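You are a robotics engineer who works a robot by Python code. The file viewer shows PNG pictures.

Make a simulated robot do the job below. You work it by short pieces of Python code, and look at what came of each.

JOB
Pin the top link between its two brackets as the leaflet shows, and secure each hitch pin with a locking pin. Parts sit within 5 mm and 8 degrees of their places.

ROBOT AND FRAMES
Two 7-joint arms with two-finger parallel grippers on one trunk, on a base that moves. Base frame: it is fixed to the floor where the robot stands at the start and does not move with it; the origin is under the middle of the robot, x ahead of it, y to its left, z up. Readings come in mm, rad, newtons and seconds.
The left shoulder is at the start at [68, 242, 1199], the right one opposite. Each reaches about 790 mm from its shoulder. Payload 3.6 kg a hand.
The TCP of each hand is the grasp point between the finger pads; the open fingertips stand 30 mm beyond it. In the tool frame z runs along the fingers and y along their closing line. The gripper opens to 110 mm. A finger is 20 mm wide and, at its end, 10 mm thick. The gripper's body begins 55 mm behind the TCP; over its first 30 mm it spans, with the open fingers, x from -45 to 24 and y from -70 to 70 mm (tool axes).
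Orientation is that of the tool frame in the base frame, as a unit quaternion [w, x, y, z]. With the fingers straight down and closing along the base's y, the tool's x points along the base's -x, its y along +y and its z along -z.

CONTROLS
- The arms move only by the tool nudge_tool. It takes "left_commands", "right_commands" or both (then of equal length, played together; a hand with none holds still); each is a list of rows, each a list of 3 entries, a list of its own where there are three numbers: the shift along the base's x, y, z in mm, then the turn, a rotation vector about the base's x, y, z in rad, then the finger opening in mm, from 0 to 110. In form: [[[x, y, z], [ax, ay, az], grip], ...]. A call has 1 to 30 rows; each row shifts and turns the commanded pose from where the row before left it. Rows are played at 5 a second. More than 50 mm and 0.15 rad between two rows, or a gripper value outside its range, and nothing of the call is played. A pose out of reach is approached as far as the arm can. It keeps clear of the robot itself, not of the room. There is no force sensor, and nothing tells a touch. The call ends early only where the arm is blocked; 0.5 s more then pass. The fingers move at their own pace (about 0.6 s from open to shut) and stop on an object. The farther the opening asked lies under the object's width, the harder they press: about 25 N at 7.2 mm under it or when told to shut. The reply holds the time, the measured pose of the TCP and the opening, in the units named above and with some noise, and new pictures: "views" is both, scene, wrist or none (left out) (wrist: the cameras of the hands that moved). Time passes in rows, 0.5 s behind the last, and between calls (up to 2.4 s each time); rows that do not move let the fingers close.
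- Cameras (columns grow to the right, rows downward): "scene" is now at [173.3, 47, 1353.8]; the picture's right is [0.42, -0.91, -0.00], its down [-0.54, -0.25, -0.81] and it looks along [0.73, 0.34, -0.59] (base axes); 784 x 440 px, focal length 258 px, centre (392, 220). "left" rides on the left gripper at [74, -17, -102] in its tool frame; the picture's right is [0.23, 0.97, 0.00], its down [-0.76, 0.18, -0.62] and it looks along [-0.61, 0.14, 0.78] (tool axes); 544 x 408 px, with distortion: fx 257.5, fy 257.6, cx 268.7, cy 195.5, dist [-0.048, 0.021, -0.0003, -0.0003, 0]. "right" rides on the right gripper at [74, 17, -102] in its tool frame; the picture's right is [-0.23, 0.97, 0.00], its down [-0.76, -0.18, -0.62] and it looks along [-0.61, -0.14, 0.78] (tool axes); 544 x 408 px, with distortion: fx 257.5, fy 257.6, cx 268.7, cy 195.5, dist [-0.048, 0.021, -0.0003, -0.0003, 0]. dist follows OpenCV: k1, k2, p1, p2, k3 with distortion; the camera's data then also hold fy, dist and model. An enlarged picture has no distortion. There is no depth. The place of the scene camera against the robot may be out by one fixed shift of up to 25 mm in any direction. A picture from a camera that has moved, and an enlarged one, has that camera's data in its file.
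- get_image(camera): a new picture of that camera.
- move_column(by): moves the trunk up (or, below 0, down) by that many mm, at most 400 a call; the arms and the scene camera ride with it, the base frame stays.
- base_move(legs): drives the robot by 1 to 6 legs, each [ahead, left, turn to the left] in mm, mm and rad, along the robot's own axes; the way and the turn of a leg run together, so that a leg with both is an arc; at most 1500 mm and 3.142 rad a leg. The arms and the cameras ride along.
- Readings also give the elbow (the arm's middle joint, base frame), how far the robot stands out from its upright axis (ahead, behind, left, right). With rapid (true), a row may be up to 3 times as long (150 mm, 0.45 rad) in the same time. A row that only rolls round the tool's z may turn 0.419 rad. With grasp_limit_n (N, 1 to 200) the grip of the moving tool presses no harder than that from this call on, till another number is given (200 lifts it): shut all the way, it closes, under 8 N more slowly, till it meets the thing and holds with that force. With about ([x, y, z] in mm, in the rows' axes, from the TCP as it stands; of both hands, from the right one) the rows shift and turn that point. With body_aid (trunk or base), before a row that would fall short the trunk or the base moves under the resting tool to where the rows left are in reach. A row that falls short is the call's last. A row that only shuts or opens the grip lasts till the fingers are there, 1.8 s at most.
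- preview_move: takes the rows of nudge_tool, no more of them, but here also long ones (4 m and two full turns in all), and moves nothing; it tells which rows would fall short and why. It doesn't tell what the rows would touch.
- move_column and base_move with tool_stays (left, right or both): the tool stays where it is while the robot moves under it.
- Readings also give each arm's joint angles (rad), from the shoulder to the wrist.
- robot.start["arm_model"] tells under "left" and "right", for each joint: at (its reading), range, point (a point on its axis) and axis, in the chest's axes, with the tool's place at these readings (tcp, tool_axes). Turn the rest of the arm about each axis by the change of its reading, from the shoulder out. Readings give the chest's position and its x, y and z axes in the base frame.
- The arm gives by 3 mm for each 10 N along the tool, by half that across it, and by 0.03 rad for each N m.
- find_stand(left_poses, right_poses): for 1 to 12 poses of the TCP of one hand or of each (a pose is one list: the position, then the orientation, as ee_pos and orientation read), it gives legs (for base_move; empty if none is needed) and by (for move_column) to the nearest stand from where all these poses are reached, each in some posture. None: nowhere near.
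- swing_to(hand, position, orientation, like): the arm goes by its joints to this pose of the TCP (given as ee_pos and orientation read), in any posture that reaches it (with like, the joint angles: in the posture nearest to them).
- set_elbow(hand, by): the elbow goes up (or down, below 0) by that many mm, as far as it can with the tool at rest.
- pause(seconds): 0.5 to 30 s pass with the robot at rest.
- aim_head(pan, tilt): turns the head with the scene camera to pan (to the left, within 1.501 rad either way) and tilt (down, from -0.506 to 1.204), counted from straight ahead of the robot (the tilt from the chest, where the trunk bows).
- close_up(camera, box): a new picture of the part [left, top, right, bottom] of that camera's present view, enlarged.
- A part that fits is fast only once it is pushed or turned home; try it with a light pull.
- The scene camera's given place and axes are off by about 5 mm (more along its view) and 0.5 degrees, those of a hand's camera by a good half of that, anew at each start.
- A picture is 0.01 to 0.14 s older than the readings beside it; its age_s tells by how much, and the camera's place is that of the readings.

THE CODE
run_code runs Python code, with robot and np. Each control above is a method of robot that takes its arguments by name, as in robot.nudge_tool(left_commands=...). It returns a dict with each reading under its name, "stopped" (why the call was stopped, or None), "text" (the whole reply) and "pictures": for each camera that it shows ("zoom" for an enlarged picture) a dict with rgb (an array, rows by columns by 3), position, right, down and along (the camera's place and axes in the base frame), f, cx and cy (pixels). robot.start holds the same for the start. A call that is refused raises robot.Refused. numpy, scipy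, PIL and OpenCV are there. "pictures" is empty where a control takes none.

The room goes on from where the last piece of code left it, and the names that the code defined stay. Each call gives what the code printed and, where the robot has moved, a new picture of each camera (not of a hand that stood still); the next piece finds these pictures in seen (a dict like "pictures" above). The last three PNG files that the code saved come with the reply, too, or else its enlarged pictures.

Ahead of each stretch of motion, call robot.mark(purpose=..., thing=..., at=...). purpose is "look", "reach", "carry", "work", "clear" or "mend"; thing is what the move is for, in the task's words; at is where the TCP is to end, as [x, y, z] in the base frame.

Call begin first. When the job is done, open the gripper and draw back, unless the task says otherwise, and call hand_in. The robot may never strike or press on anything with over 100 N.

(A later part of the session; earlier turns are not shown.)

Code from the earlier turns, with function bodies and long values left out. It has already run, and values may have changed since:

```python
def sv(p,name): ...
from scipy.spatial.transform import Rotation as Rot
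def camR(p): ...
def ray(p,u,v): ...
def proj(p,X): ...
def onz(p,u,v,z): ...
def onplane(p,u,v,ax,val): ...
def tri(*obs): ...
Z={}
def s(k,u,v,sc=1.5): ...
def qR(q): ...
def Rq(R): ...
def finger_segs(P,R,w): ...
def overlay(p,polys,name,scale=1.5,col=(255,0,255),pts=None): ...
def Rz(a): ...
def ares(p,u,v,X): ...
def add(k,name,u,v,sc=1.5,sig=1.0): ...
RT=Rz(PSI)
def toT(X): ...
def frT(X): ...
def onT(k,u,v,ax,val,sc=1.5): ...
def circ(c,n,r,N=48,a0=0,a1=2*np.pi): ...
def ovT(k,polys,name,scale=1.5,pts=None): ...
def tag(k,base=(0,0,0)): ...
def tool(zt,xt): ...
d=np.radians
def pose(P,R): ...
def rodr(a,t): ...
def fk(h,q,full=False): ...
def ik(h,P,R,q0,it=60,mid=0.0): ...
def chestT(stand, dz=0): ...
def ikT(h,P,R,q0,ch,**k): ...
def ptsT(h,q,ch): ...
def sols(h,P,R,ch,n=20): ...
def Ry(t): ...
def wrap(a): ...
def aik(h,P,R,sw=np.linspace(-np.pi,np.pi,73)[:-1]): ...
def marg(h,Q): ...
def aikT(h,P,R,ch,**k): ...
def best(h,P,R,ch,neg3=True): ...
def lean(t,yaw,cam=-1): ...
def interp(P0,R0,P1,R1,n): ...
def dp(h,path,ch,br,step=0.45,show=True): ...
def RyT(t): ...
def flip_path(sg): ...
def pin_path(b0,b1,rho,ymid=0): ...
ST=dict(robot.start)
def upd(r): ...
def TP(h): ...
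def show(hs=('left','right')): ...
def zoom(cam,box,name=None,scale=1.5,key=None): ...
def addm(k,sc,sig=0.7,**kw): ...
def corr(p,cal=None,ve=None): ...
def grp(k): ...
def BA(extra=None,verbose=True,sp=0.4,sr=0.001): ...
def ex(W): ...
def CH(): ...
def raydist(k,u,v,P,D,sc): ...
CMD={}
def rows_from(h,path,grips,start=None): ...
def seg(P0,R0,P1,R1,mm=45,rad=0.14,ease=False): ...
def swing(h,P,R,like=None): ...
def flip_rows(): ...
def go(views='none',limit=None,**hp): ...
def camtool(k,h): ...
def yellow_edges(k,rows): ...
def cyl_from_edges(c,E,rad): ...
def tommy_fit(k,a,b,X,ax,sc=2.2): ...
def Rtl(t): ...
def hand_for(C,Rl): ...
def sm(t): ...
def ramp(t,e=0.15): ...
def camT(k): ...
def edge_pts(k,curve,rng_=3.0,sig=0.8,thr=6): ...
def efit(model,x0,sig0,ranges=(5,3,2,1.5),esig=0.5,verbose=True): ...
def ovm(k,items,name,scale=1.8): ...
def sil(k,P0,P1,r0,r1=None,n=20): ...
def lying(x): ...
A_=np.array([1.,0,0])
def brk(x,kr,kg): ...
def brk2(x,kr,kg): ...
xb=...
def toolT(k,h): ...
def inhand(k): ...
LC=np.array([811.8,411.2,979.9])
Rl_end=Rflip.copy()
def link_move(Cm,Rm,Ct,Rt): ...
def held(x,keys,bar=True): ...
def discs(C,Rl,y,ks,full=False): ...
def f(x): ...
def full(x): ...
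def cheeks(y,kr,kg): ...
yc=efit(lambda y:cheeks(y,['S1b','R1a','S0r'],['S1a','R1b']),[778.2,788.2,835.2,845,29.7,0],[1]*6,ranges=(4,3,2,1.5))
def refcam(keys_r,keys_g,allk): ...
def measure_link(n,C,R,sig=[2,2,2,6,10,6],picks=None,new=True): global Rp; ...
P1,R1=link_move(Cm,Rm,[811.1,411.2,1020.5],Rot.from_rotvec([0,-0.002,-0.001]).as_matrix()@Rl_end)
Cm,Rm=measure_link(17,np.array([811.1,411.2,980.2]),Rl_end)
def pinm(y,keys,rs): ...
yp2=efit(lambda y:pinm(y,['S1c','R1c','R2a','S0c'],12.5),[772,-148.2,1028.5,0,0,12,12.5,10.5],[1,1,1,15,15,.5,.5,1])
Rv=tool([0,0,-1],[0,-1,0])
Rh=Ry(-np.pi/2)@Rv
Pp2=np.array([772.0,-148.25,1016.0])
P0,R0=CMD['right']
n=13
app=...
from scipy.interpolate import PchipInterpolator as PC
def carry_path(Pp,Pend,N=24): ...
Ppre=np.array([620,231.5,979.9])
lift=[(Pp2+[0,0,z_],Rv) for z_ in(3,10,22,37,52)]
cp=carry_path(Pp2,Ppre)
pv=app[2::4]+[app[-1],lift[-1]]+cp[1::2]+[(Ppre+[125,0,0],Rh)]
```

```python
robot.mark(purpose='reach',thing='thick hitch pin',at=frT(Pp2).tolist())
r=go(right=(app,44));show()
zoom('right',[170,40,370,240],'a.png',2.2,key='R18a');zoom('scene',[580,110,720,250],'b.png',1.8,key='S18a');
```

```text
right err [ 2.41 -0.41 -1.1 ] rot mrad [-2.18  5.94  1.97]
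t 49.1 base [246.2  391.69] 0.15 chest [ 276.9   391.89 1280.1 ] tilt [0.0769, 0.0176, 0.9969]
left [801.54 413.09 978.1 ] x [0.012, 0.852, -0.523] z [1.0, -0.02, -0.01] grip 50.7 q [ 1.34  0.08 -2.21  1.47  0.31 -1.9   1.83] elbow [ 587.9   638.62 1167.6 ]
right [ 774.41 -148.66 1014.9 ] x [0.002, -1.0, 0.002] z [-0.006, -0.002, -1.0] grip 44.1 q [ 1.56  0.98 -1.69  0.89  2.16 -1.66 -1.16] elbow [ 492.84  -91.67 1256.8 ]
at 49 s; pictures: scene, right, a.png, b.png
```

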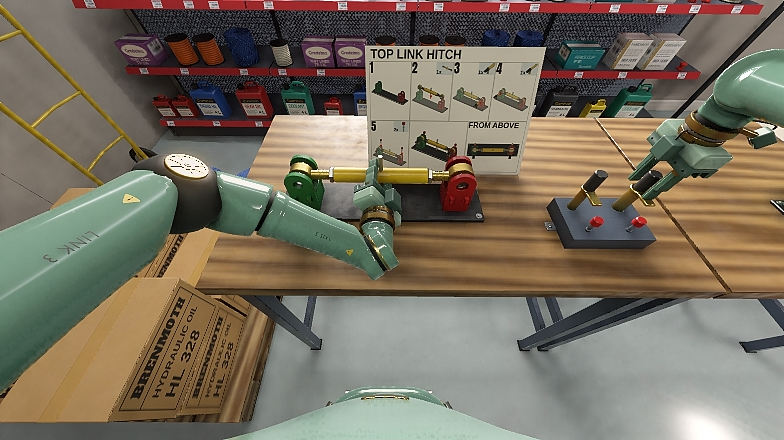

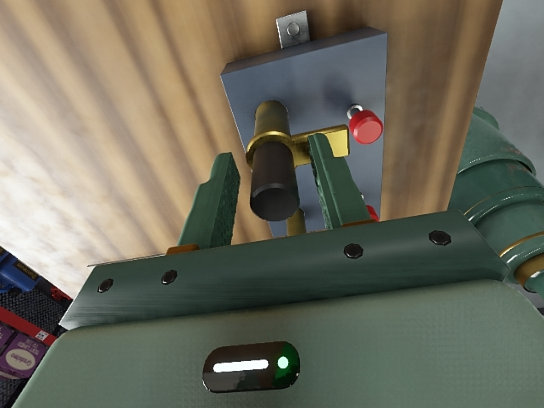

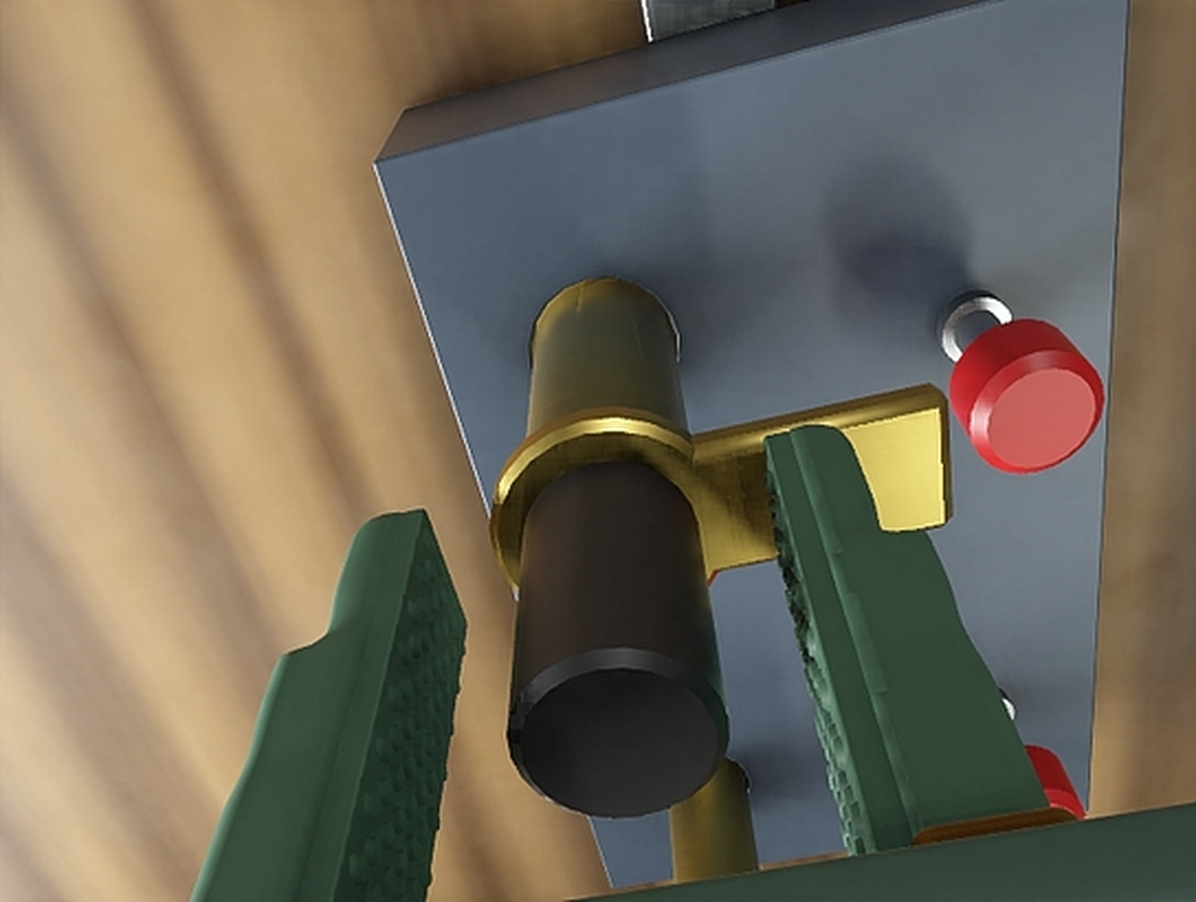

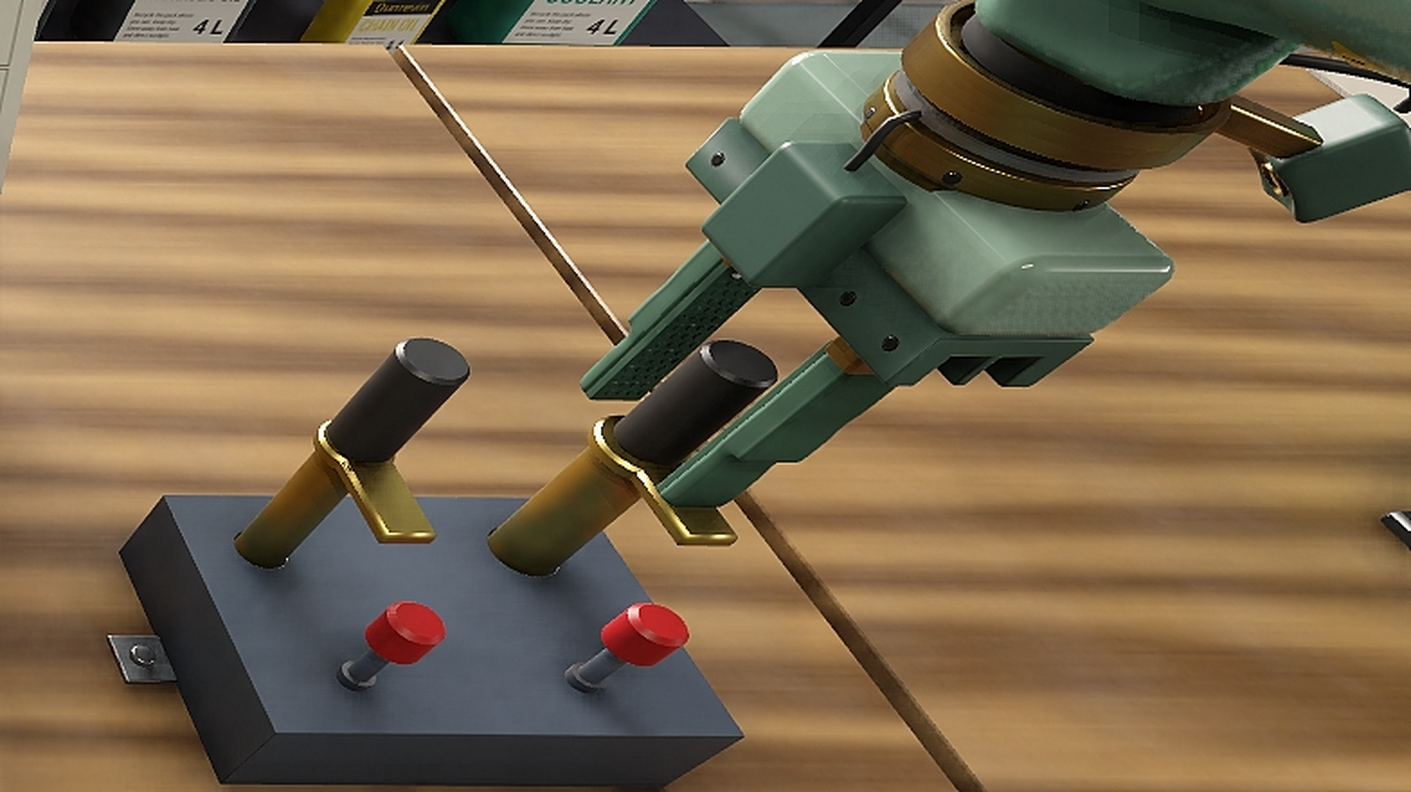

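```python
for k in('R0a','R1a','R2a','R6a','R12a','R18a'):
    p=Z[k];P,R=p['tool']['right'];print(k,R.T@(p['position']-P),np.round(R.T@camR(p).T,4).ravel().tolist())
y=efit(lambda y:pinm(np.r_[y[:3],yp2[3:]],['R18a'],12.5),yp2[:3],[1,1,.3]);print(y-yp2[:3])
y=efit(lambda y:pinm(np.r_[y[:3],yp2[3:]],['S18a'],12.5),yp2[:3],[1,1,.3]);print(y-yp2[:3])
P,R=TP('right')
sgm=finger_segs(P,R,44.1)
ovm('R18a',[('R18a',s_) for s_ in sgm]+pinm(yp2,['R18a'],12.5),'a.png',2.2);ovm('S18a',[('S18a',s_) for s_ in sgm]+pinm(yp2,['S18a'],12.5),'b.png',1.8)
```

```text
R0a [  73.51   17.4  -102.95] [-0.2268, -0.7611, -0.6076, 0.9739, -0.1773, -0.1415, 0.0, -0.6239, 0.7815]
R1a [  73.81   18.23 -101.53] [-0.2293, -0.7618, -0.6058, 0.9733, -0.1773, -0.1454, 0.0033, -0.623, 0.7822]
R2a [  73.22   17.35 -102.61] [-0.2292, -0.761, -0.607, 0.9734, -0.1798, -0.1421, -0.001, -0.6234, 0.7819]
R6a [  72.82   17.36 -103.39] [-0.2286, -0.7626, -0.6051, 0.9735, -0.18, -0.1409, -0.0014, -0.6213, 0.7836]
R12a [  72.64   16.42 -104.12] [-0.228, -0.7618, -0.6064, 0.9737, -0.1776, -0.143, 0.0012, -0.623, 0.7822]
R18a [  73.72   18.8  -102.93] [-0.2291, -0.761, -0.607, 0.9734, -0.1793, -0.1426, -0.0003, -0.6235, 0.7818]
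fit [ 772.24 -148.42 1028.86] sd [0.04 0.14 0.17] med px 0.4323737132443788 n 120
[ 0.26 -0.19  0.19]
fit [ 771.97 -147.9  1028.68] sd [0.28 0.4  0.27] med px 0.15714410890163683 n 112
[-0.01  0.33  0.01]
at 49 s; pictures: a.png, b.png
```

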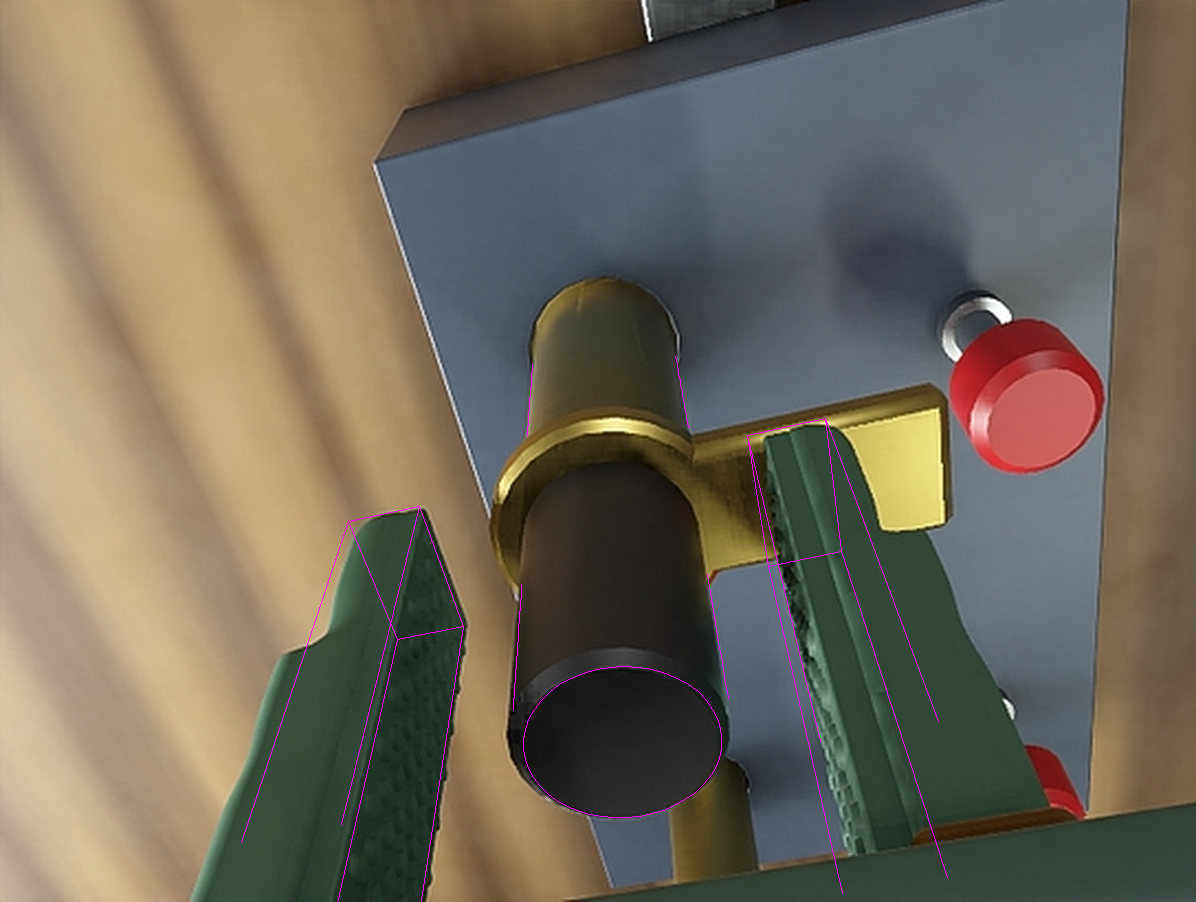

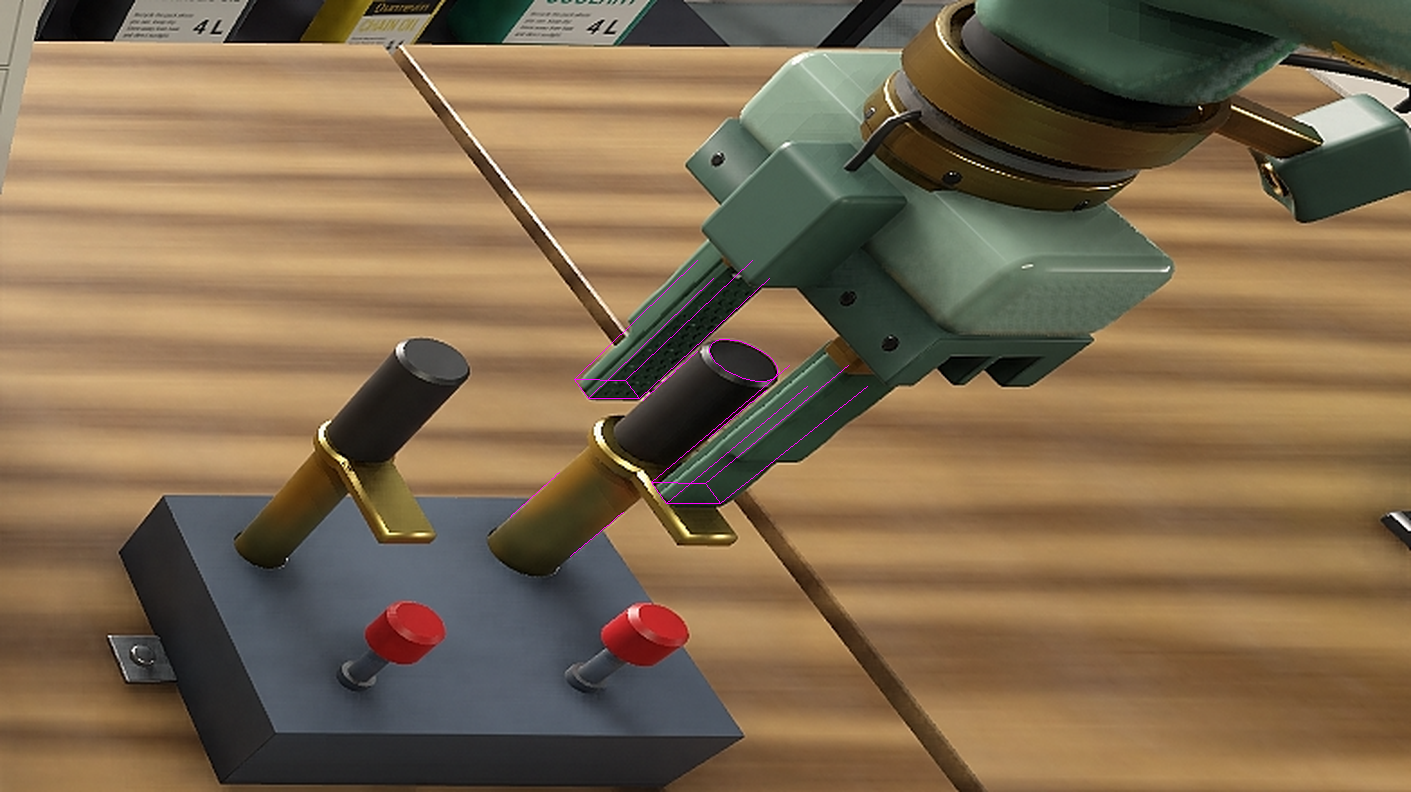

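```python
MT={}
for h,ks_,t in(('right',('R0a','R1a','R2a','R6a','R12a','R18a'),[73.4,17.45,-102.8]),('left',('L3a','L4a','L7a','L8a','L9a','L11a','L12a'),[73.5,-17.45,-102.8])):
    MT[h]=(np.array(t),Rot.from_matrix([Z[k]['tool'][h][1].T@camR(Z[k]).T for k in ks_]).mean().as_matrix())
def TPk(p,h):
    if isinstance(p,str): p=Z[p]
    R=camR(p).T@MT[h][1].T;return toT(np.array(p['position'])-R@MT[h][0]),RT.T@R
def TPc(h): return TPk(robot.get_image(camera=h)['pictures'][h],h)
print(TPc('right')[0])
Pg2=Pp2+[-0.9,0.2,0.6]
go(right=([(Pg2,Rv)],36));r=go(right=([(Pg2,Rv)],0));print(ST['right_grip_width'],TPc('right')[0])
zoom('right',[170,40,370,240],None,key='R19a')
robot.mark(purpose='carry',thing='thick hitch pin',at=frT(Ppre).tolist())
r=go(right=([(Pg2+[0,0,z_],Rv) for z_ in(2,7,16,28,42,52)],0));show(['right']);print(TPc('right')[0])
zoom('right',[170,40,370,240],'a.png',2.2,key='R20a');zoom('scene',[590,110,720,230],'b.png',1.8,key='S20a');
```

```text
[ 773.07 -148.92 1015.09]
right err [-1.29 -0.08 -0.1 ] rot mrad [-1.25  1.56  0.41]
right err [1.25 0.26 1.2 ] rot mrad [-1.56 -1.25  0.41]
22.9 [ 771.82 -147.6  1017.28]
right err [ 1.03  0.62 -1.3 ] rot mrad [-0.93  4.37  0.41]
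t 52.9 base [246.2  391.69] 0.15 chest [ 277.06  391.24 1279.1 ] tilt [0.0784, 0.0178, 0.9968]
right [ 772.13 -147.43 1067.3 ] x [0.0, -1.0, 0.001] z [-0.004, -0.001, -1.0] grip 23.2 q [ 1.7   1.02 -1.74  0.95  2.22 -1.79 -1.08] elbow [ 486.83  -96.45 1283.  ]
[ 772.43 -148.26 1068.96]
at 53 s; pictures: scene, right, a.png, b.png
```

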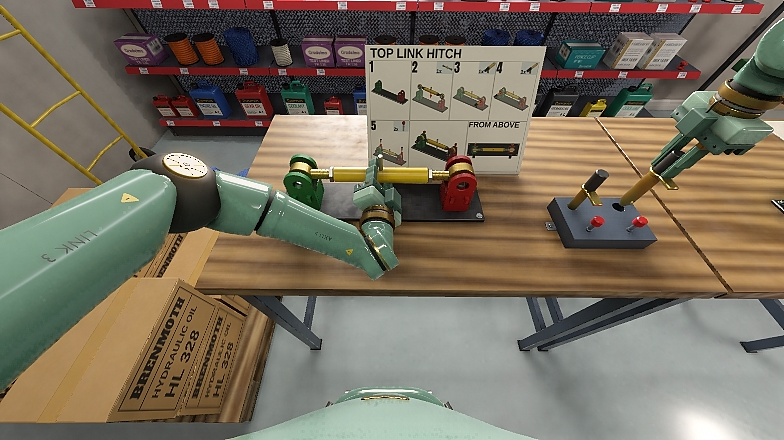

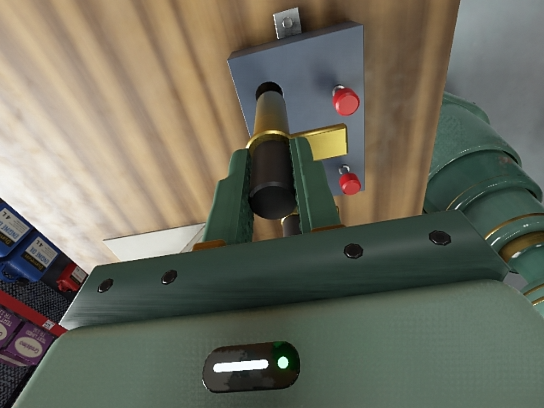

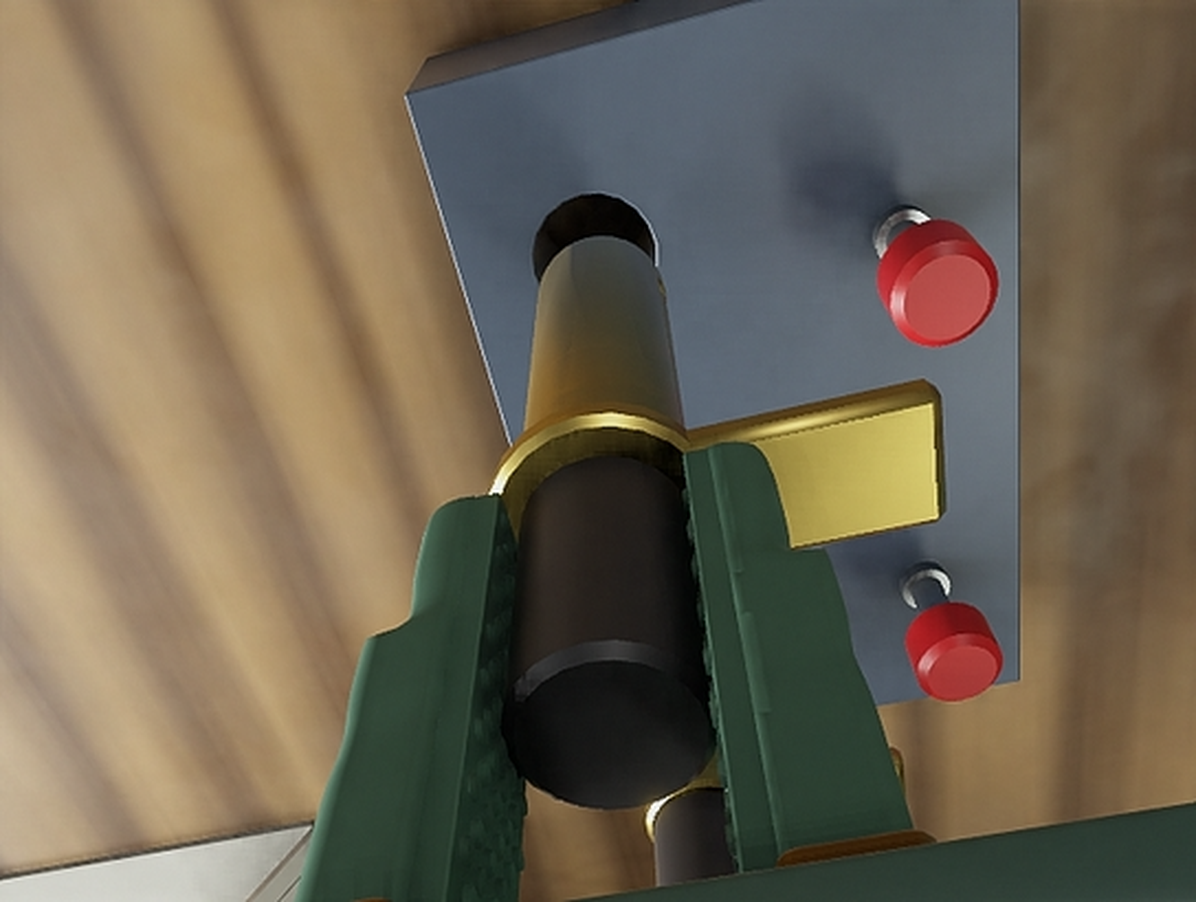

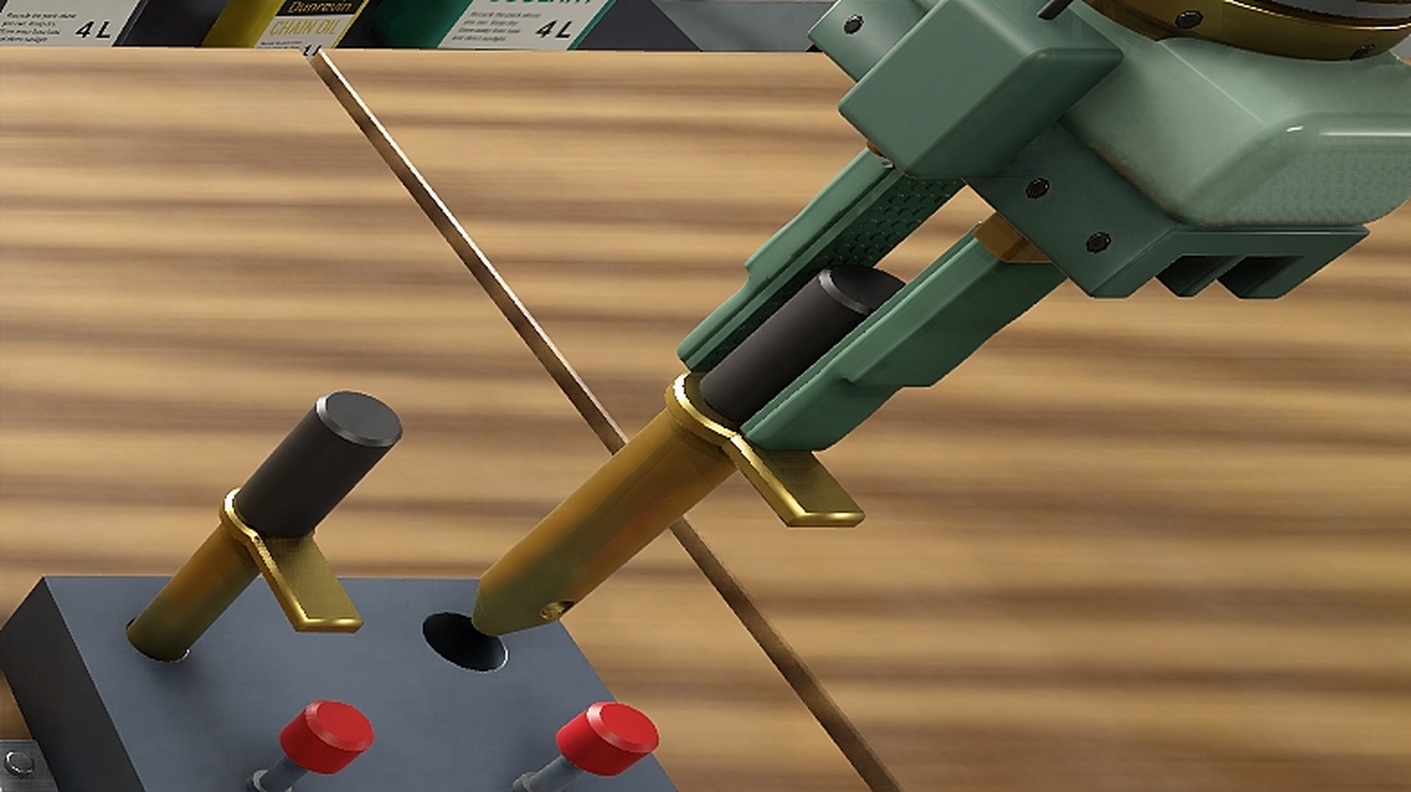

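```python
cp=carry_path(Pg2,Ppre)
rw=rows_from('right',cp,[0]*len(cp));print(max(np.linalg.norm(x[0]) for x in rw),max(np.linalg.norm(x[1]) for x in rw))
r=go(right=(cp,0));show();print(TPc('right')[0],TPc('left')[0])
zoom('right',[200,30,360,200],'a.png',2.2,key='R21a');zoom('scene',[420,150,540,280],'b.png',1.8,key='S21a');zoom('right',[225,45,315,113],'c.png',2.2,key='R21b');
```

```text
37.59650774709381 0.1241932579692362
right err [ 1.24  0.94 -0.6 ] rot mrad [-1.54  4.2   2.99]
t 58.1 base [246.2  391.69] 0.15 chest [ 277.1   391.85 1279.5 ] tilt [0.0773, 0.018, 0.9968]
left [801.52 412.99 979.7 ] x [0.012, 0.851, -0.525] z [1.0, -0.019, -0.008] grip 50.7 q [ 1.34  0.08 -2.21  1.47  0.31 -1.91  1.83] elbow [ 584.9   638.07 1165.9 ]
right [621.24 232.44 979.3 ] x [0.003, -1.0, 0.002] z [1.0, 0.003, -0.004] grip 23.2 q [ 0.82  0.73 -1.94  2.16 -0.29 -2.13  1.02] elbow [ 460.11  -33.06 1086.4 ]
[621.   232.4  981.37] [800.86 412.78 980.92]
at 58 s; pictures: scene, right, a.png, b.png, c.png
```

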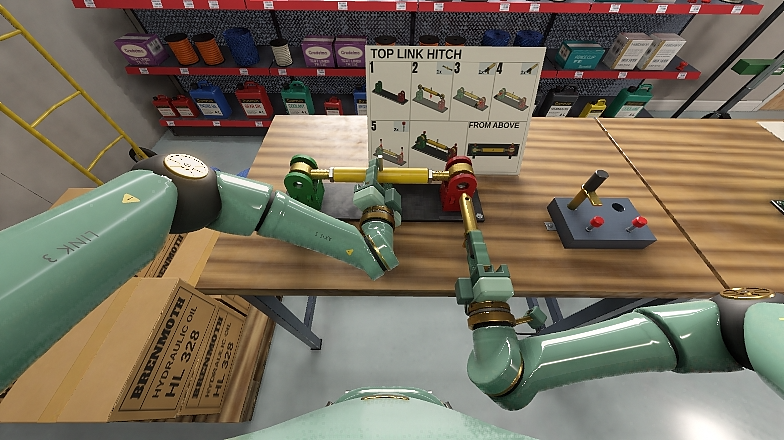

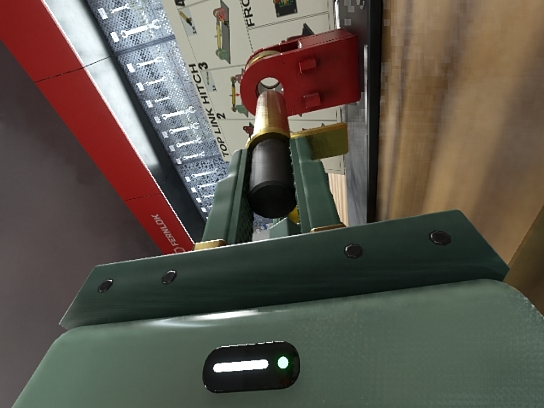

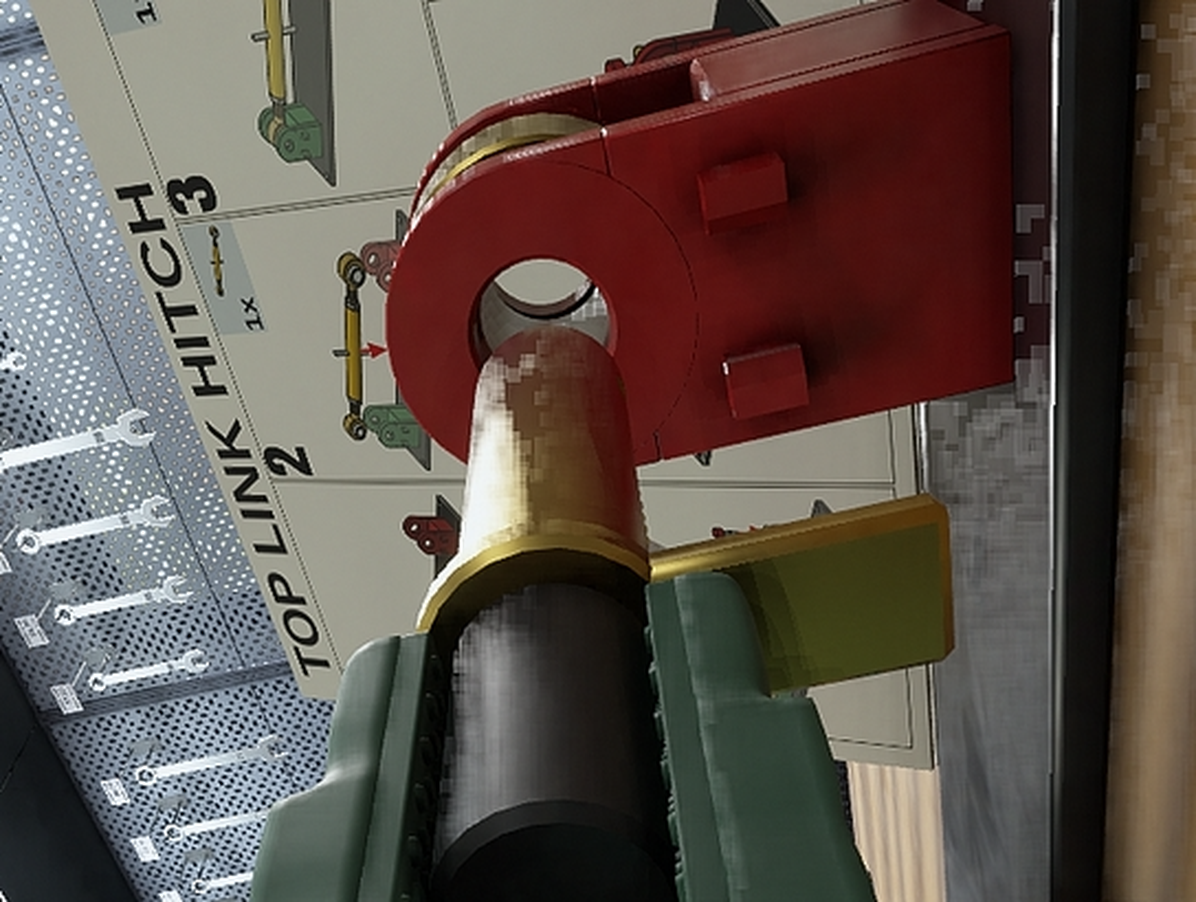

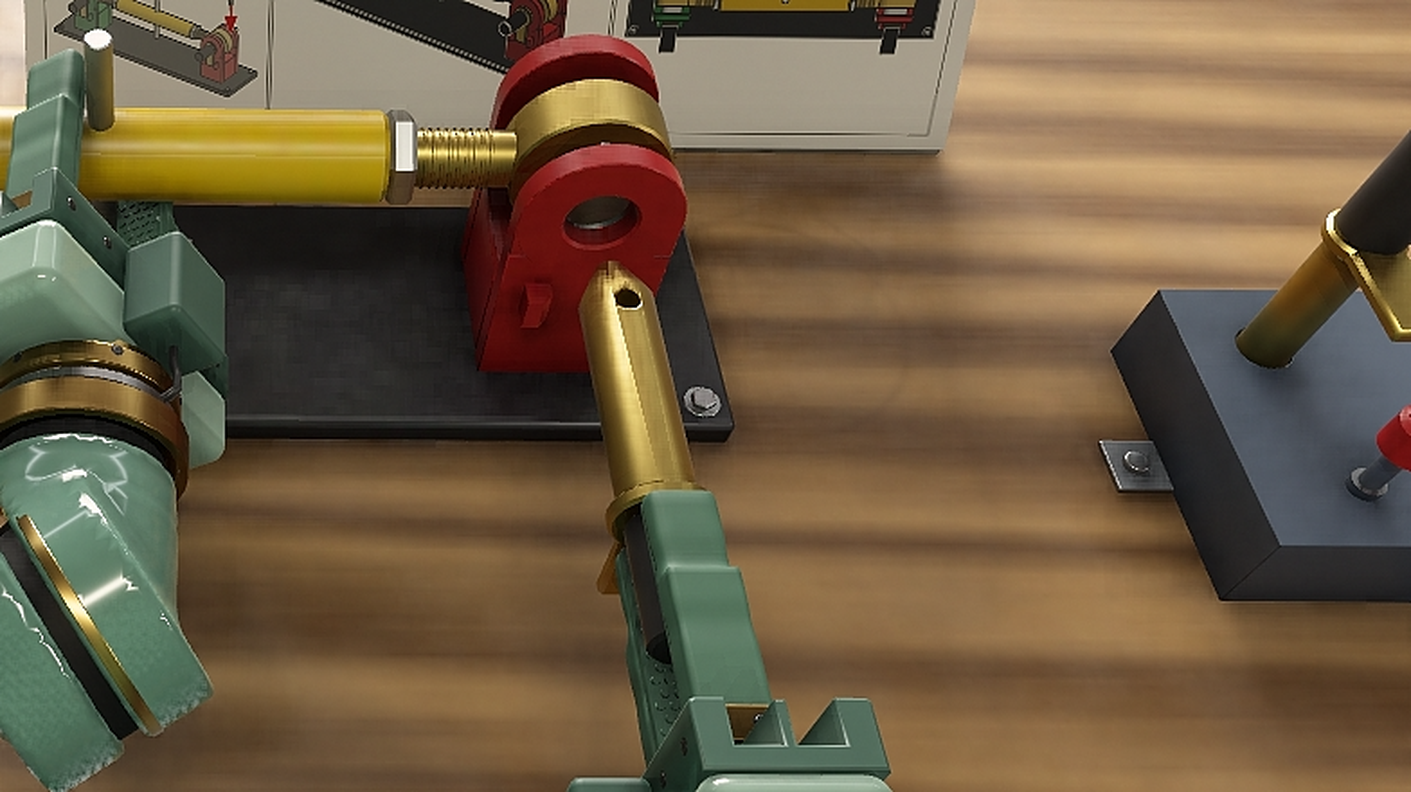

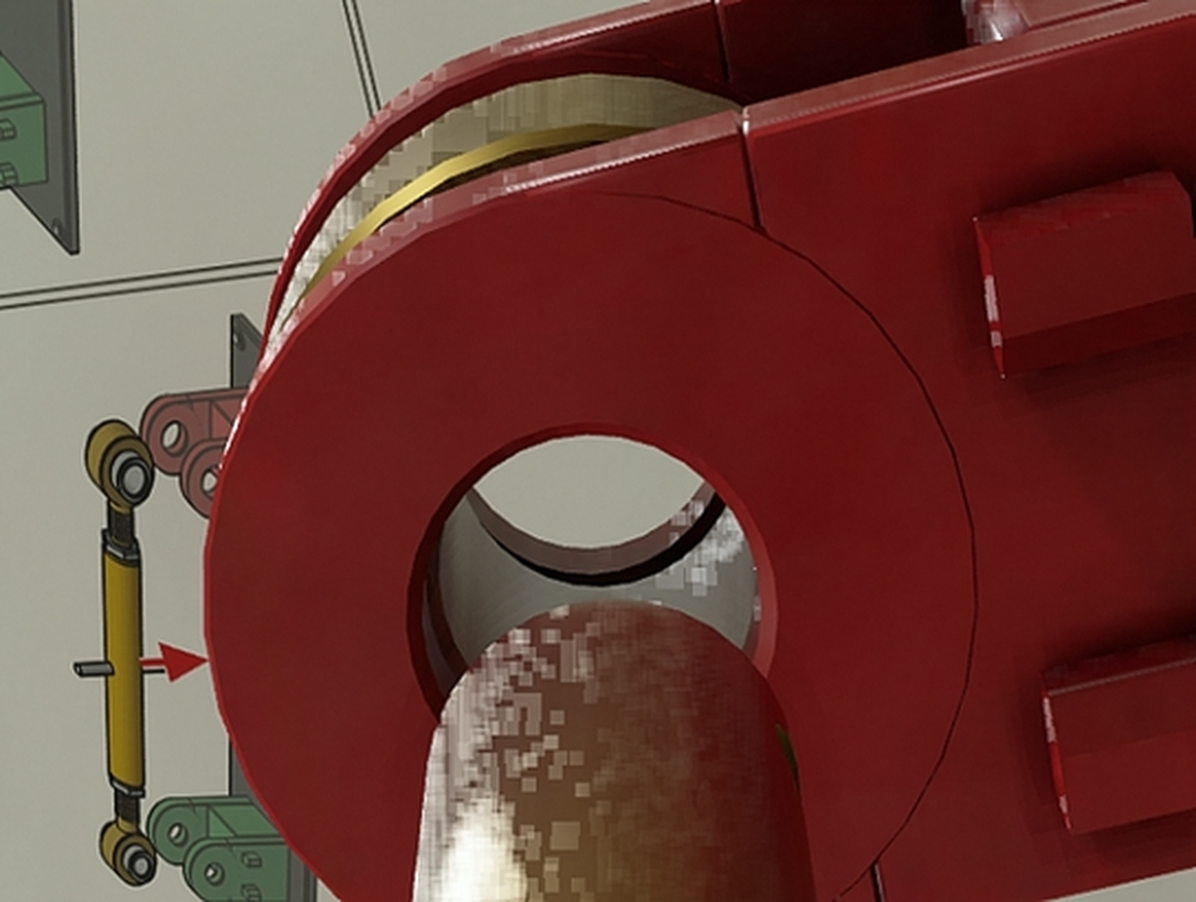

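```python
def holeoff(k,b,ro,outer=True,ranges=(6,4,2,1.5)):
    def m(y):
        it=[(k,circ([yc[0],b+y[0],xb[4]+y[1]],A_,y[2]))]
        if outer: it+=[(k,circ([yc[0],b+y[0],xb[4]+y[1]],A_,y[3],40,d(20),d(160)))]
        return it
    y=efit(m,[0,0,ro,29.4],[1,1,.3,.3],ranges=ranges);return y,m(y)
yR,itR=holeoff('R21b',xb[0],13.9);yS,itS=holeoff('S21a',xb[0],13.9)
def shiftcam(keys,y):
    for k in keys:
        Z[k].setdefault('orig',{'position':np.array(Z[k]['position'])});Z[k]['position']=np.array(Z[k]['position'])-frT([0,y[0],y[1]])
shiftcam(['R21a','R21b'],yR);shiftcam(['S21a'],yS)
def pinh(y,keys,a0,rs,a1,a2):
    ax=np.array([1,y[2]/1000,y[3]/1000]);C=np.array([a0,y[0],y[1]]);it=[]
    for k in keys: it+=sil(k,C+(a1-a0)*ax,C+(a2-a0)*ax,rs,n=30)
    return it
yp=efit(lambda y:pinh(y,['R21a','R21b','S21a'],755,12.6,675,738),[232.5,980.5,0,0],[2,2,10,10],ranges=(6,4,2,1.5))
# link bore, rear edge
yb=efit(lambda y:[('R21b',circ([833,xb[0]+y[0],xb[4]+y[1]],A_,13.1,30,d(140),d(225)))],[0,0],[1,1],ranges=(4,3,2))
it=pinh(yp,['R21a','R21b','S21a'],755,12.6,675,738)+[(k,circ([a,xb[0],xb[4]],A_,r_)) for k in('R21b','S21a') for a,r_ in((yc[0],13.9),(yc[3]-1,13.0))]+[('R21b',circ([833,xb[0]+yb[0],xb[4]+yb[1]],A_,13.1,30,d(140),d(225)))]
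ovm('R21b',it,'a.png',2.2);ovm('S21a',it,'b.png')
P,R=TPk('R21a','right');print('tool',P,R[:,2],'tip by tool',P+134*R[:,2])
print('cross hole',onT('S21a',628,298,2,yp[1]+12.3,1.8),'tip',onT('S21a',612,263,2,yp[1]+4,1.8))
```

```text
fit [-0.24  0.75 13.12 29.49] sd [0.05 0.07 0.05 0.08] med px 0.6740736349685589 n 26
fit [ 0.36  0.68 12.94 28.76] sd [0.09 0.1  0.08 0.13] med px 0.18222749452030665 n 87
fit [232.61 980.04   4.94  -3.49] sd [0.11 0.04 2.38 1.15] med px 0.1596197922398698 n 139
fit [ 0.66 -0.18] sd [0.06 0.11] med px 0.8006213981187357 n 23
tool [621.   232.64 980.63] [ 1.  0. -0.] tip by tool [755.   233.11 980.29]
cross hole [731.42 232.44 992.34] tip [754.34 232.24 984.04]
at 58 s; pictures: a.png, b.png
```

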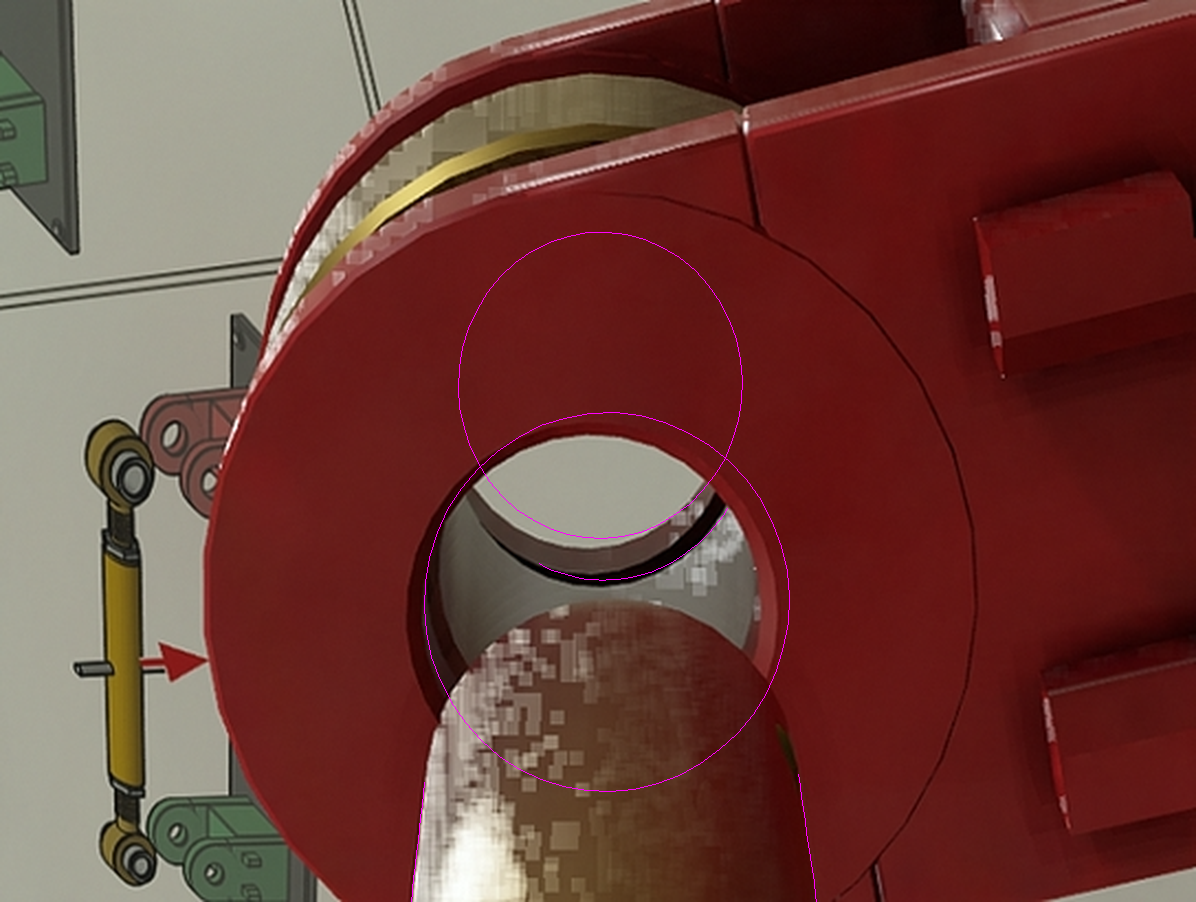

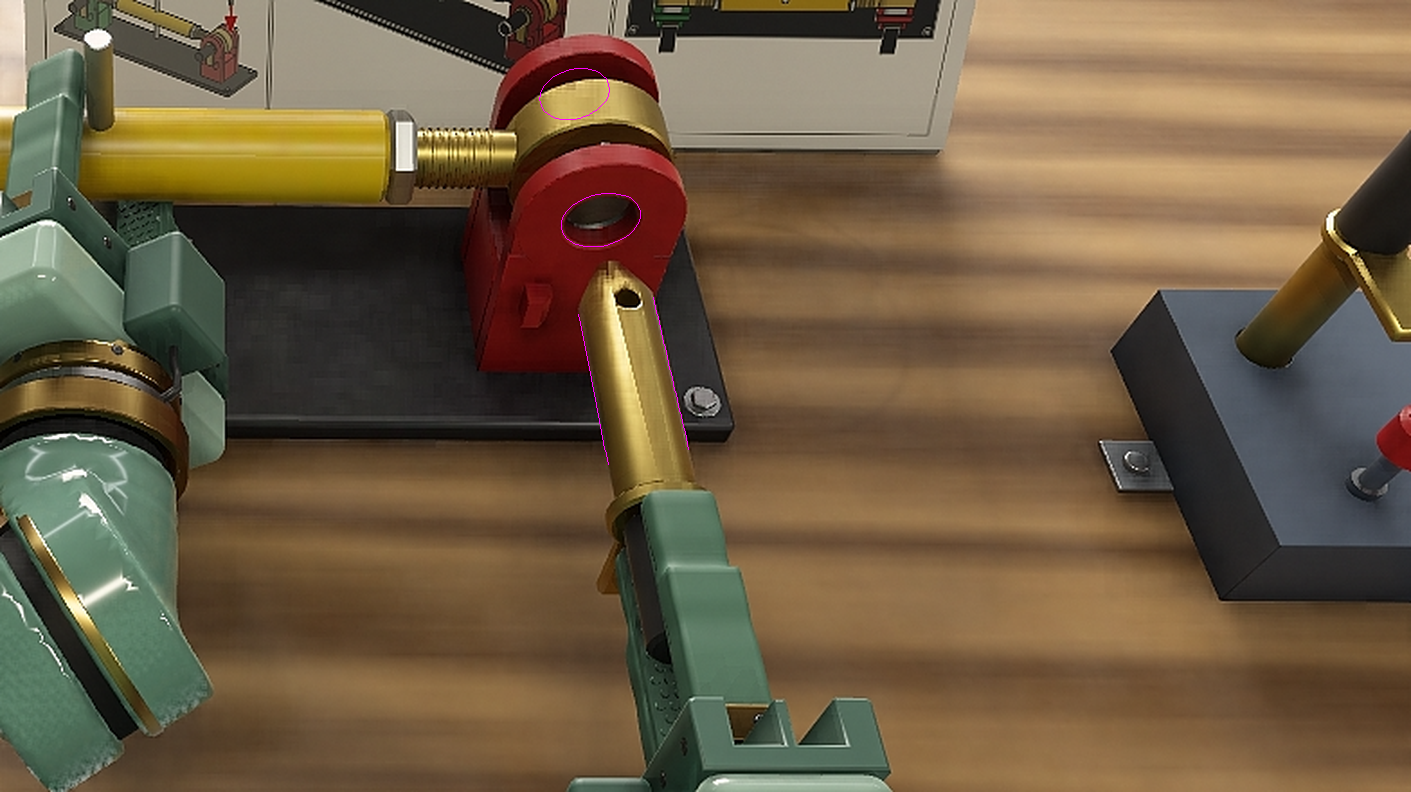

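```python
def resetcam(keys):
    for k in keys:
        if 'orig' in Z[k]: Z[k].update(Z[k]['orig'])
resetcam(['R21a','R21b'])
Xh=onT('R21b',591.5,611,0,yc[0],2.2);print(Xh)
edge_pts.__defaults__=(3.0,0.8,2.5)
def mh(y,k='R21b'):
    C=np.array([yc[0],xb[0]+y[0],xb[4]+y[1]])
    return [(k,circ(C,A_,y[2],60,d(-110),d(120))),(k,circ(C,A_,29.5,40,d(-100),d(-30))),(k,circ(C+[66,0,0],A_,y[3],30,d(140),d(215)))]
yR=efit(mh,[Xh[1]-xb[0],Xh[2]-xb[4],14,13.1],[1,1,.3,.3],ranges=(4,3,2,1.5))
shiftcam(['R21a','R21b'],yR)
yp=efit(lambda y:pinh(y,['R21a','R21b','S21a'],755,12.6,675,738),[232.5,979.2,0,0],[2,2,10,10],ranges=(6,4,2,1.5))
fb=lambda y:[('R21b',circ([832,xb[0]+y[0],xb[4]+y[1]],A_,13.1,30,d(140),d(225)))]
yb=efit(fb,[0,-0.5],[1,1],ranges=(3,2))
it=pinh(yp,['R21a','R21b','S21a'],755,12.6,675,738)+mh([0,0,yR[2],yR[3]])+fb(yb)
ovm('R21b',it,'a.png',2.2)
Cm,Rm=measure_link(21.5 and 22,np.array([811,411.2,980]),Rl_end)
ovm('R21b',it,'c.png',2.2)
```

```text
[778.25 231.21 981.78]
fit [ 0.39  2.07 14.16 13.06] sd [0.02 0.01 0.02 0.03] med px 0.15908372659282372 n 125
fit [232.08 978.72   4.78  -3.7 ] sd [0.11 0.05 2.36 1.22] med px 0.16679319063345985 n 139
fit [ 0.11 -0.85] sd [0.02 0.05] med px 0.09066548339682864 n 30
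cam offset b,z [-0.27 -0.39]
fit [811.52 411.55 979.05   1.29  -3.1   -2.03] sd [0.16 0.06 0.14 0.98 1.95 1.09] med px 0.2522870594265182 n 248
large [811.15 231.86 978.82] small [811.88 591.25 979.29] rot [ 1.29 -3.1  -2.03]
at 58 s; pictures: a.png, b.png, c.png
```

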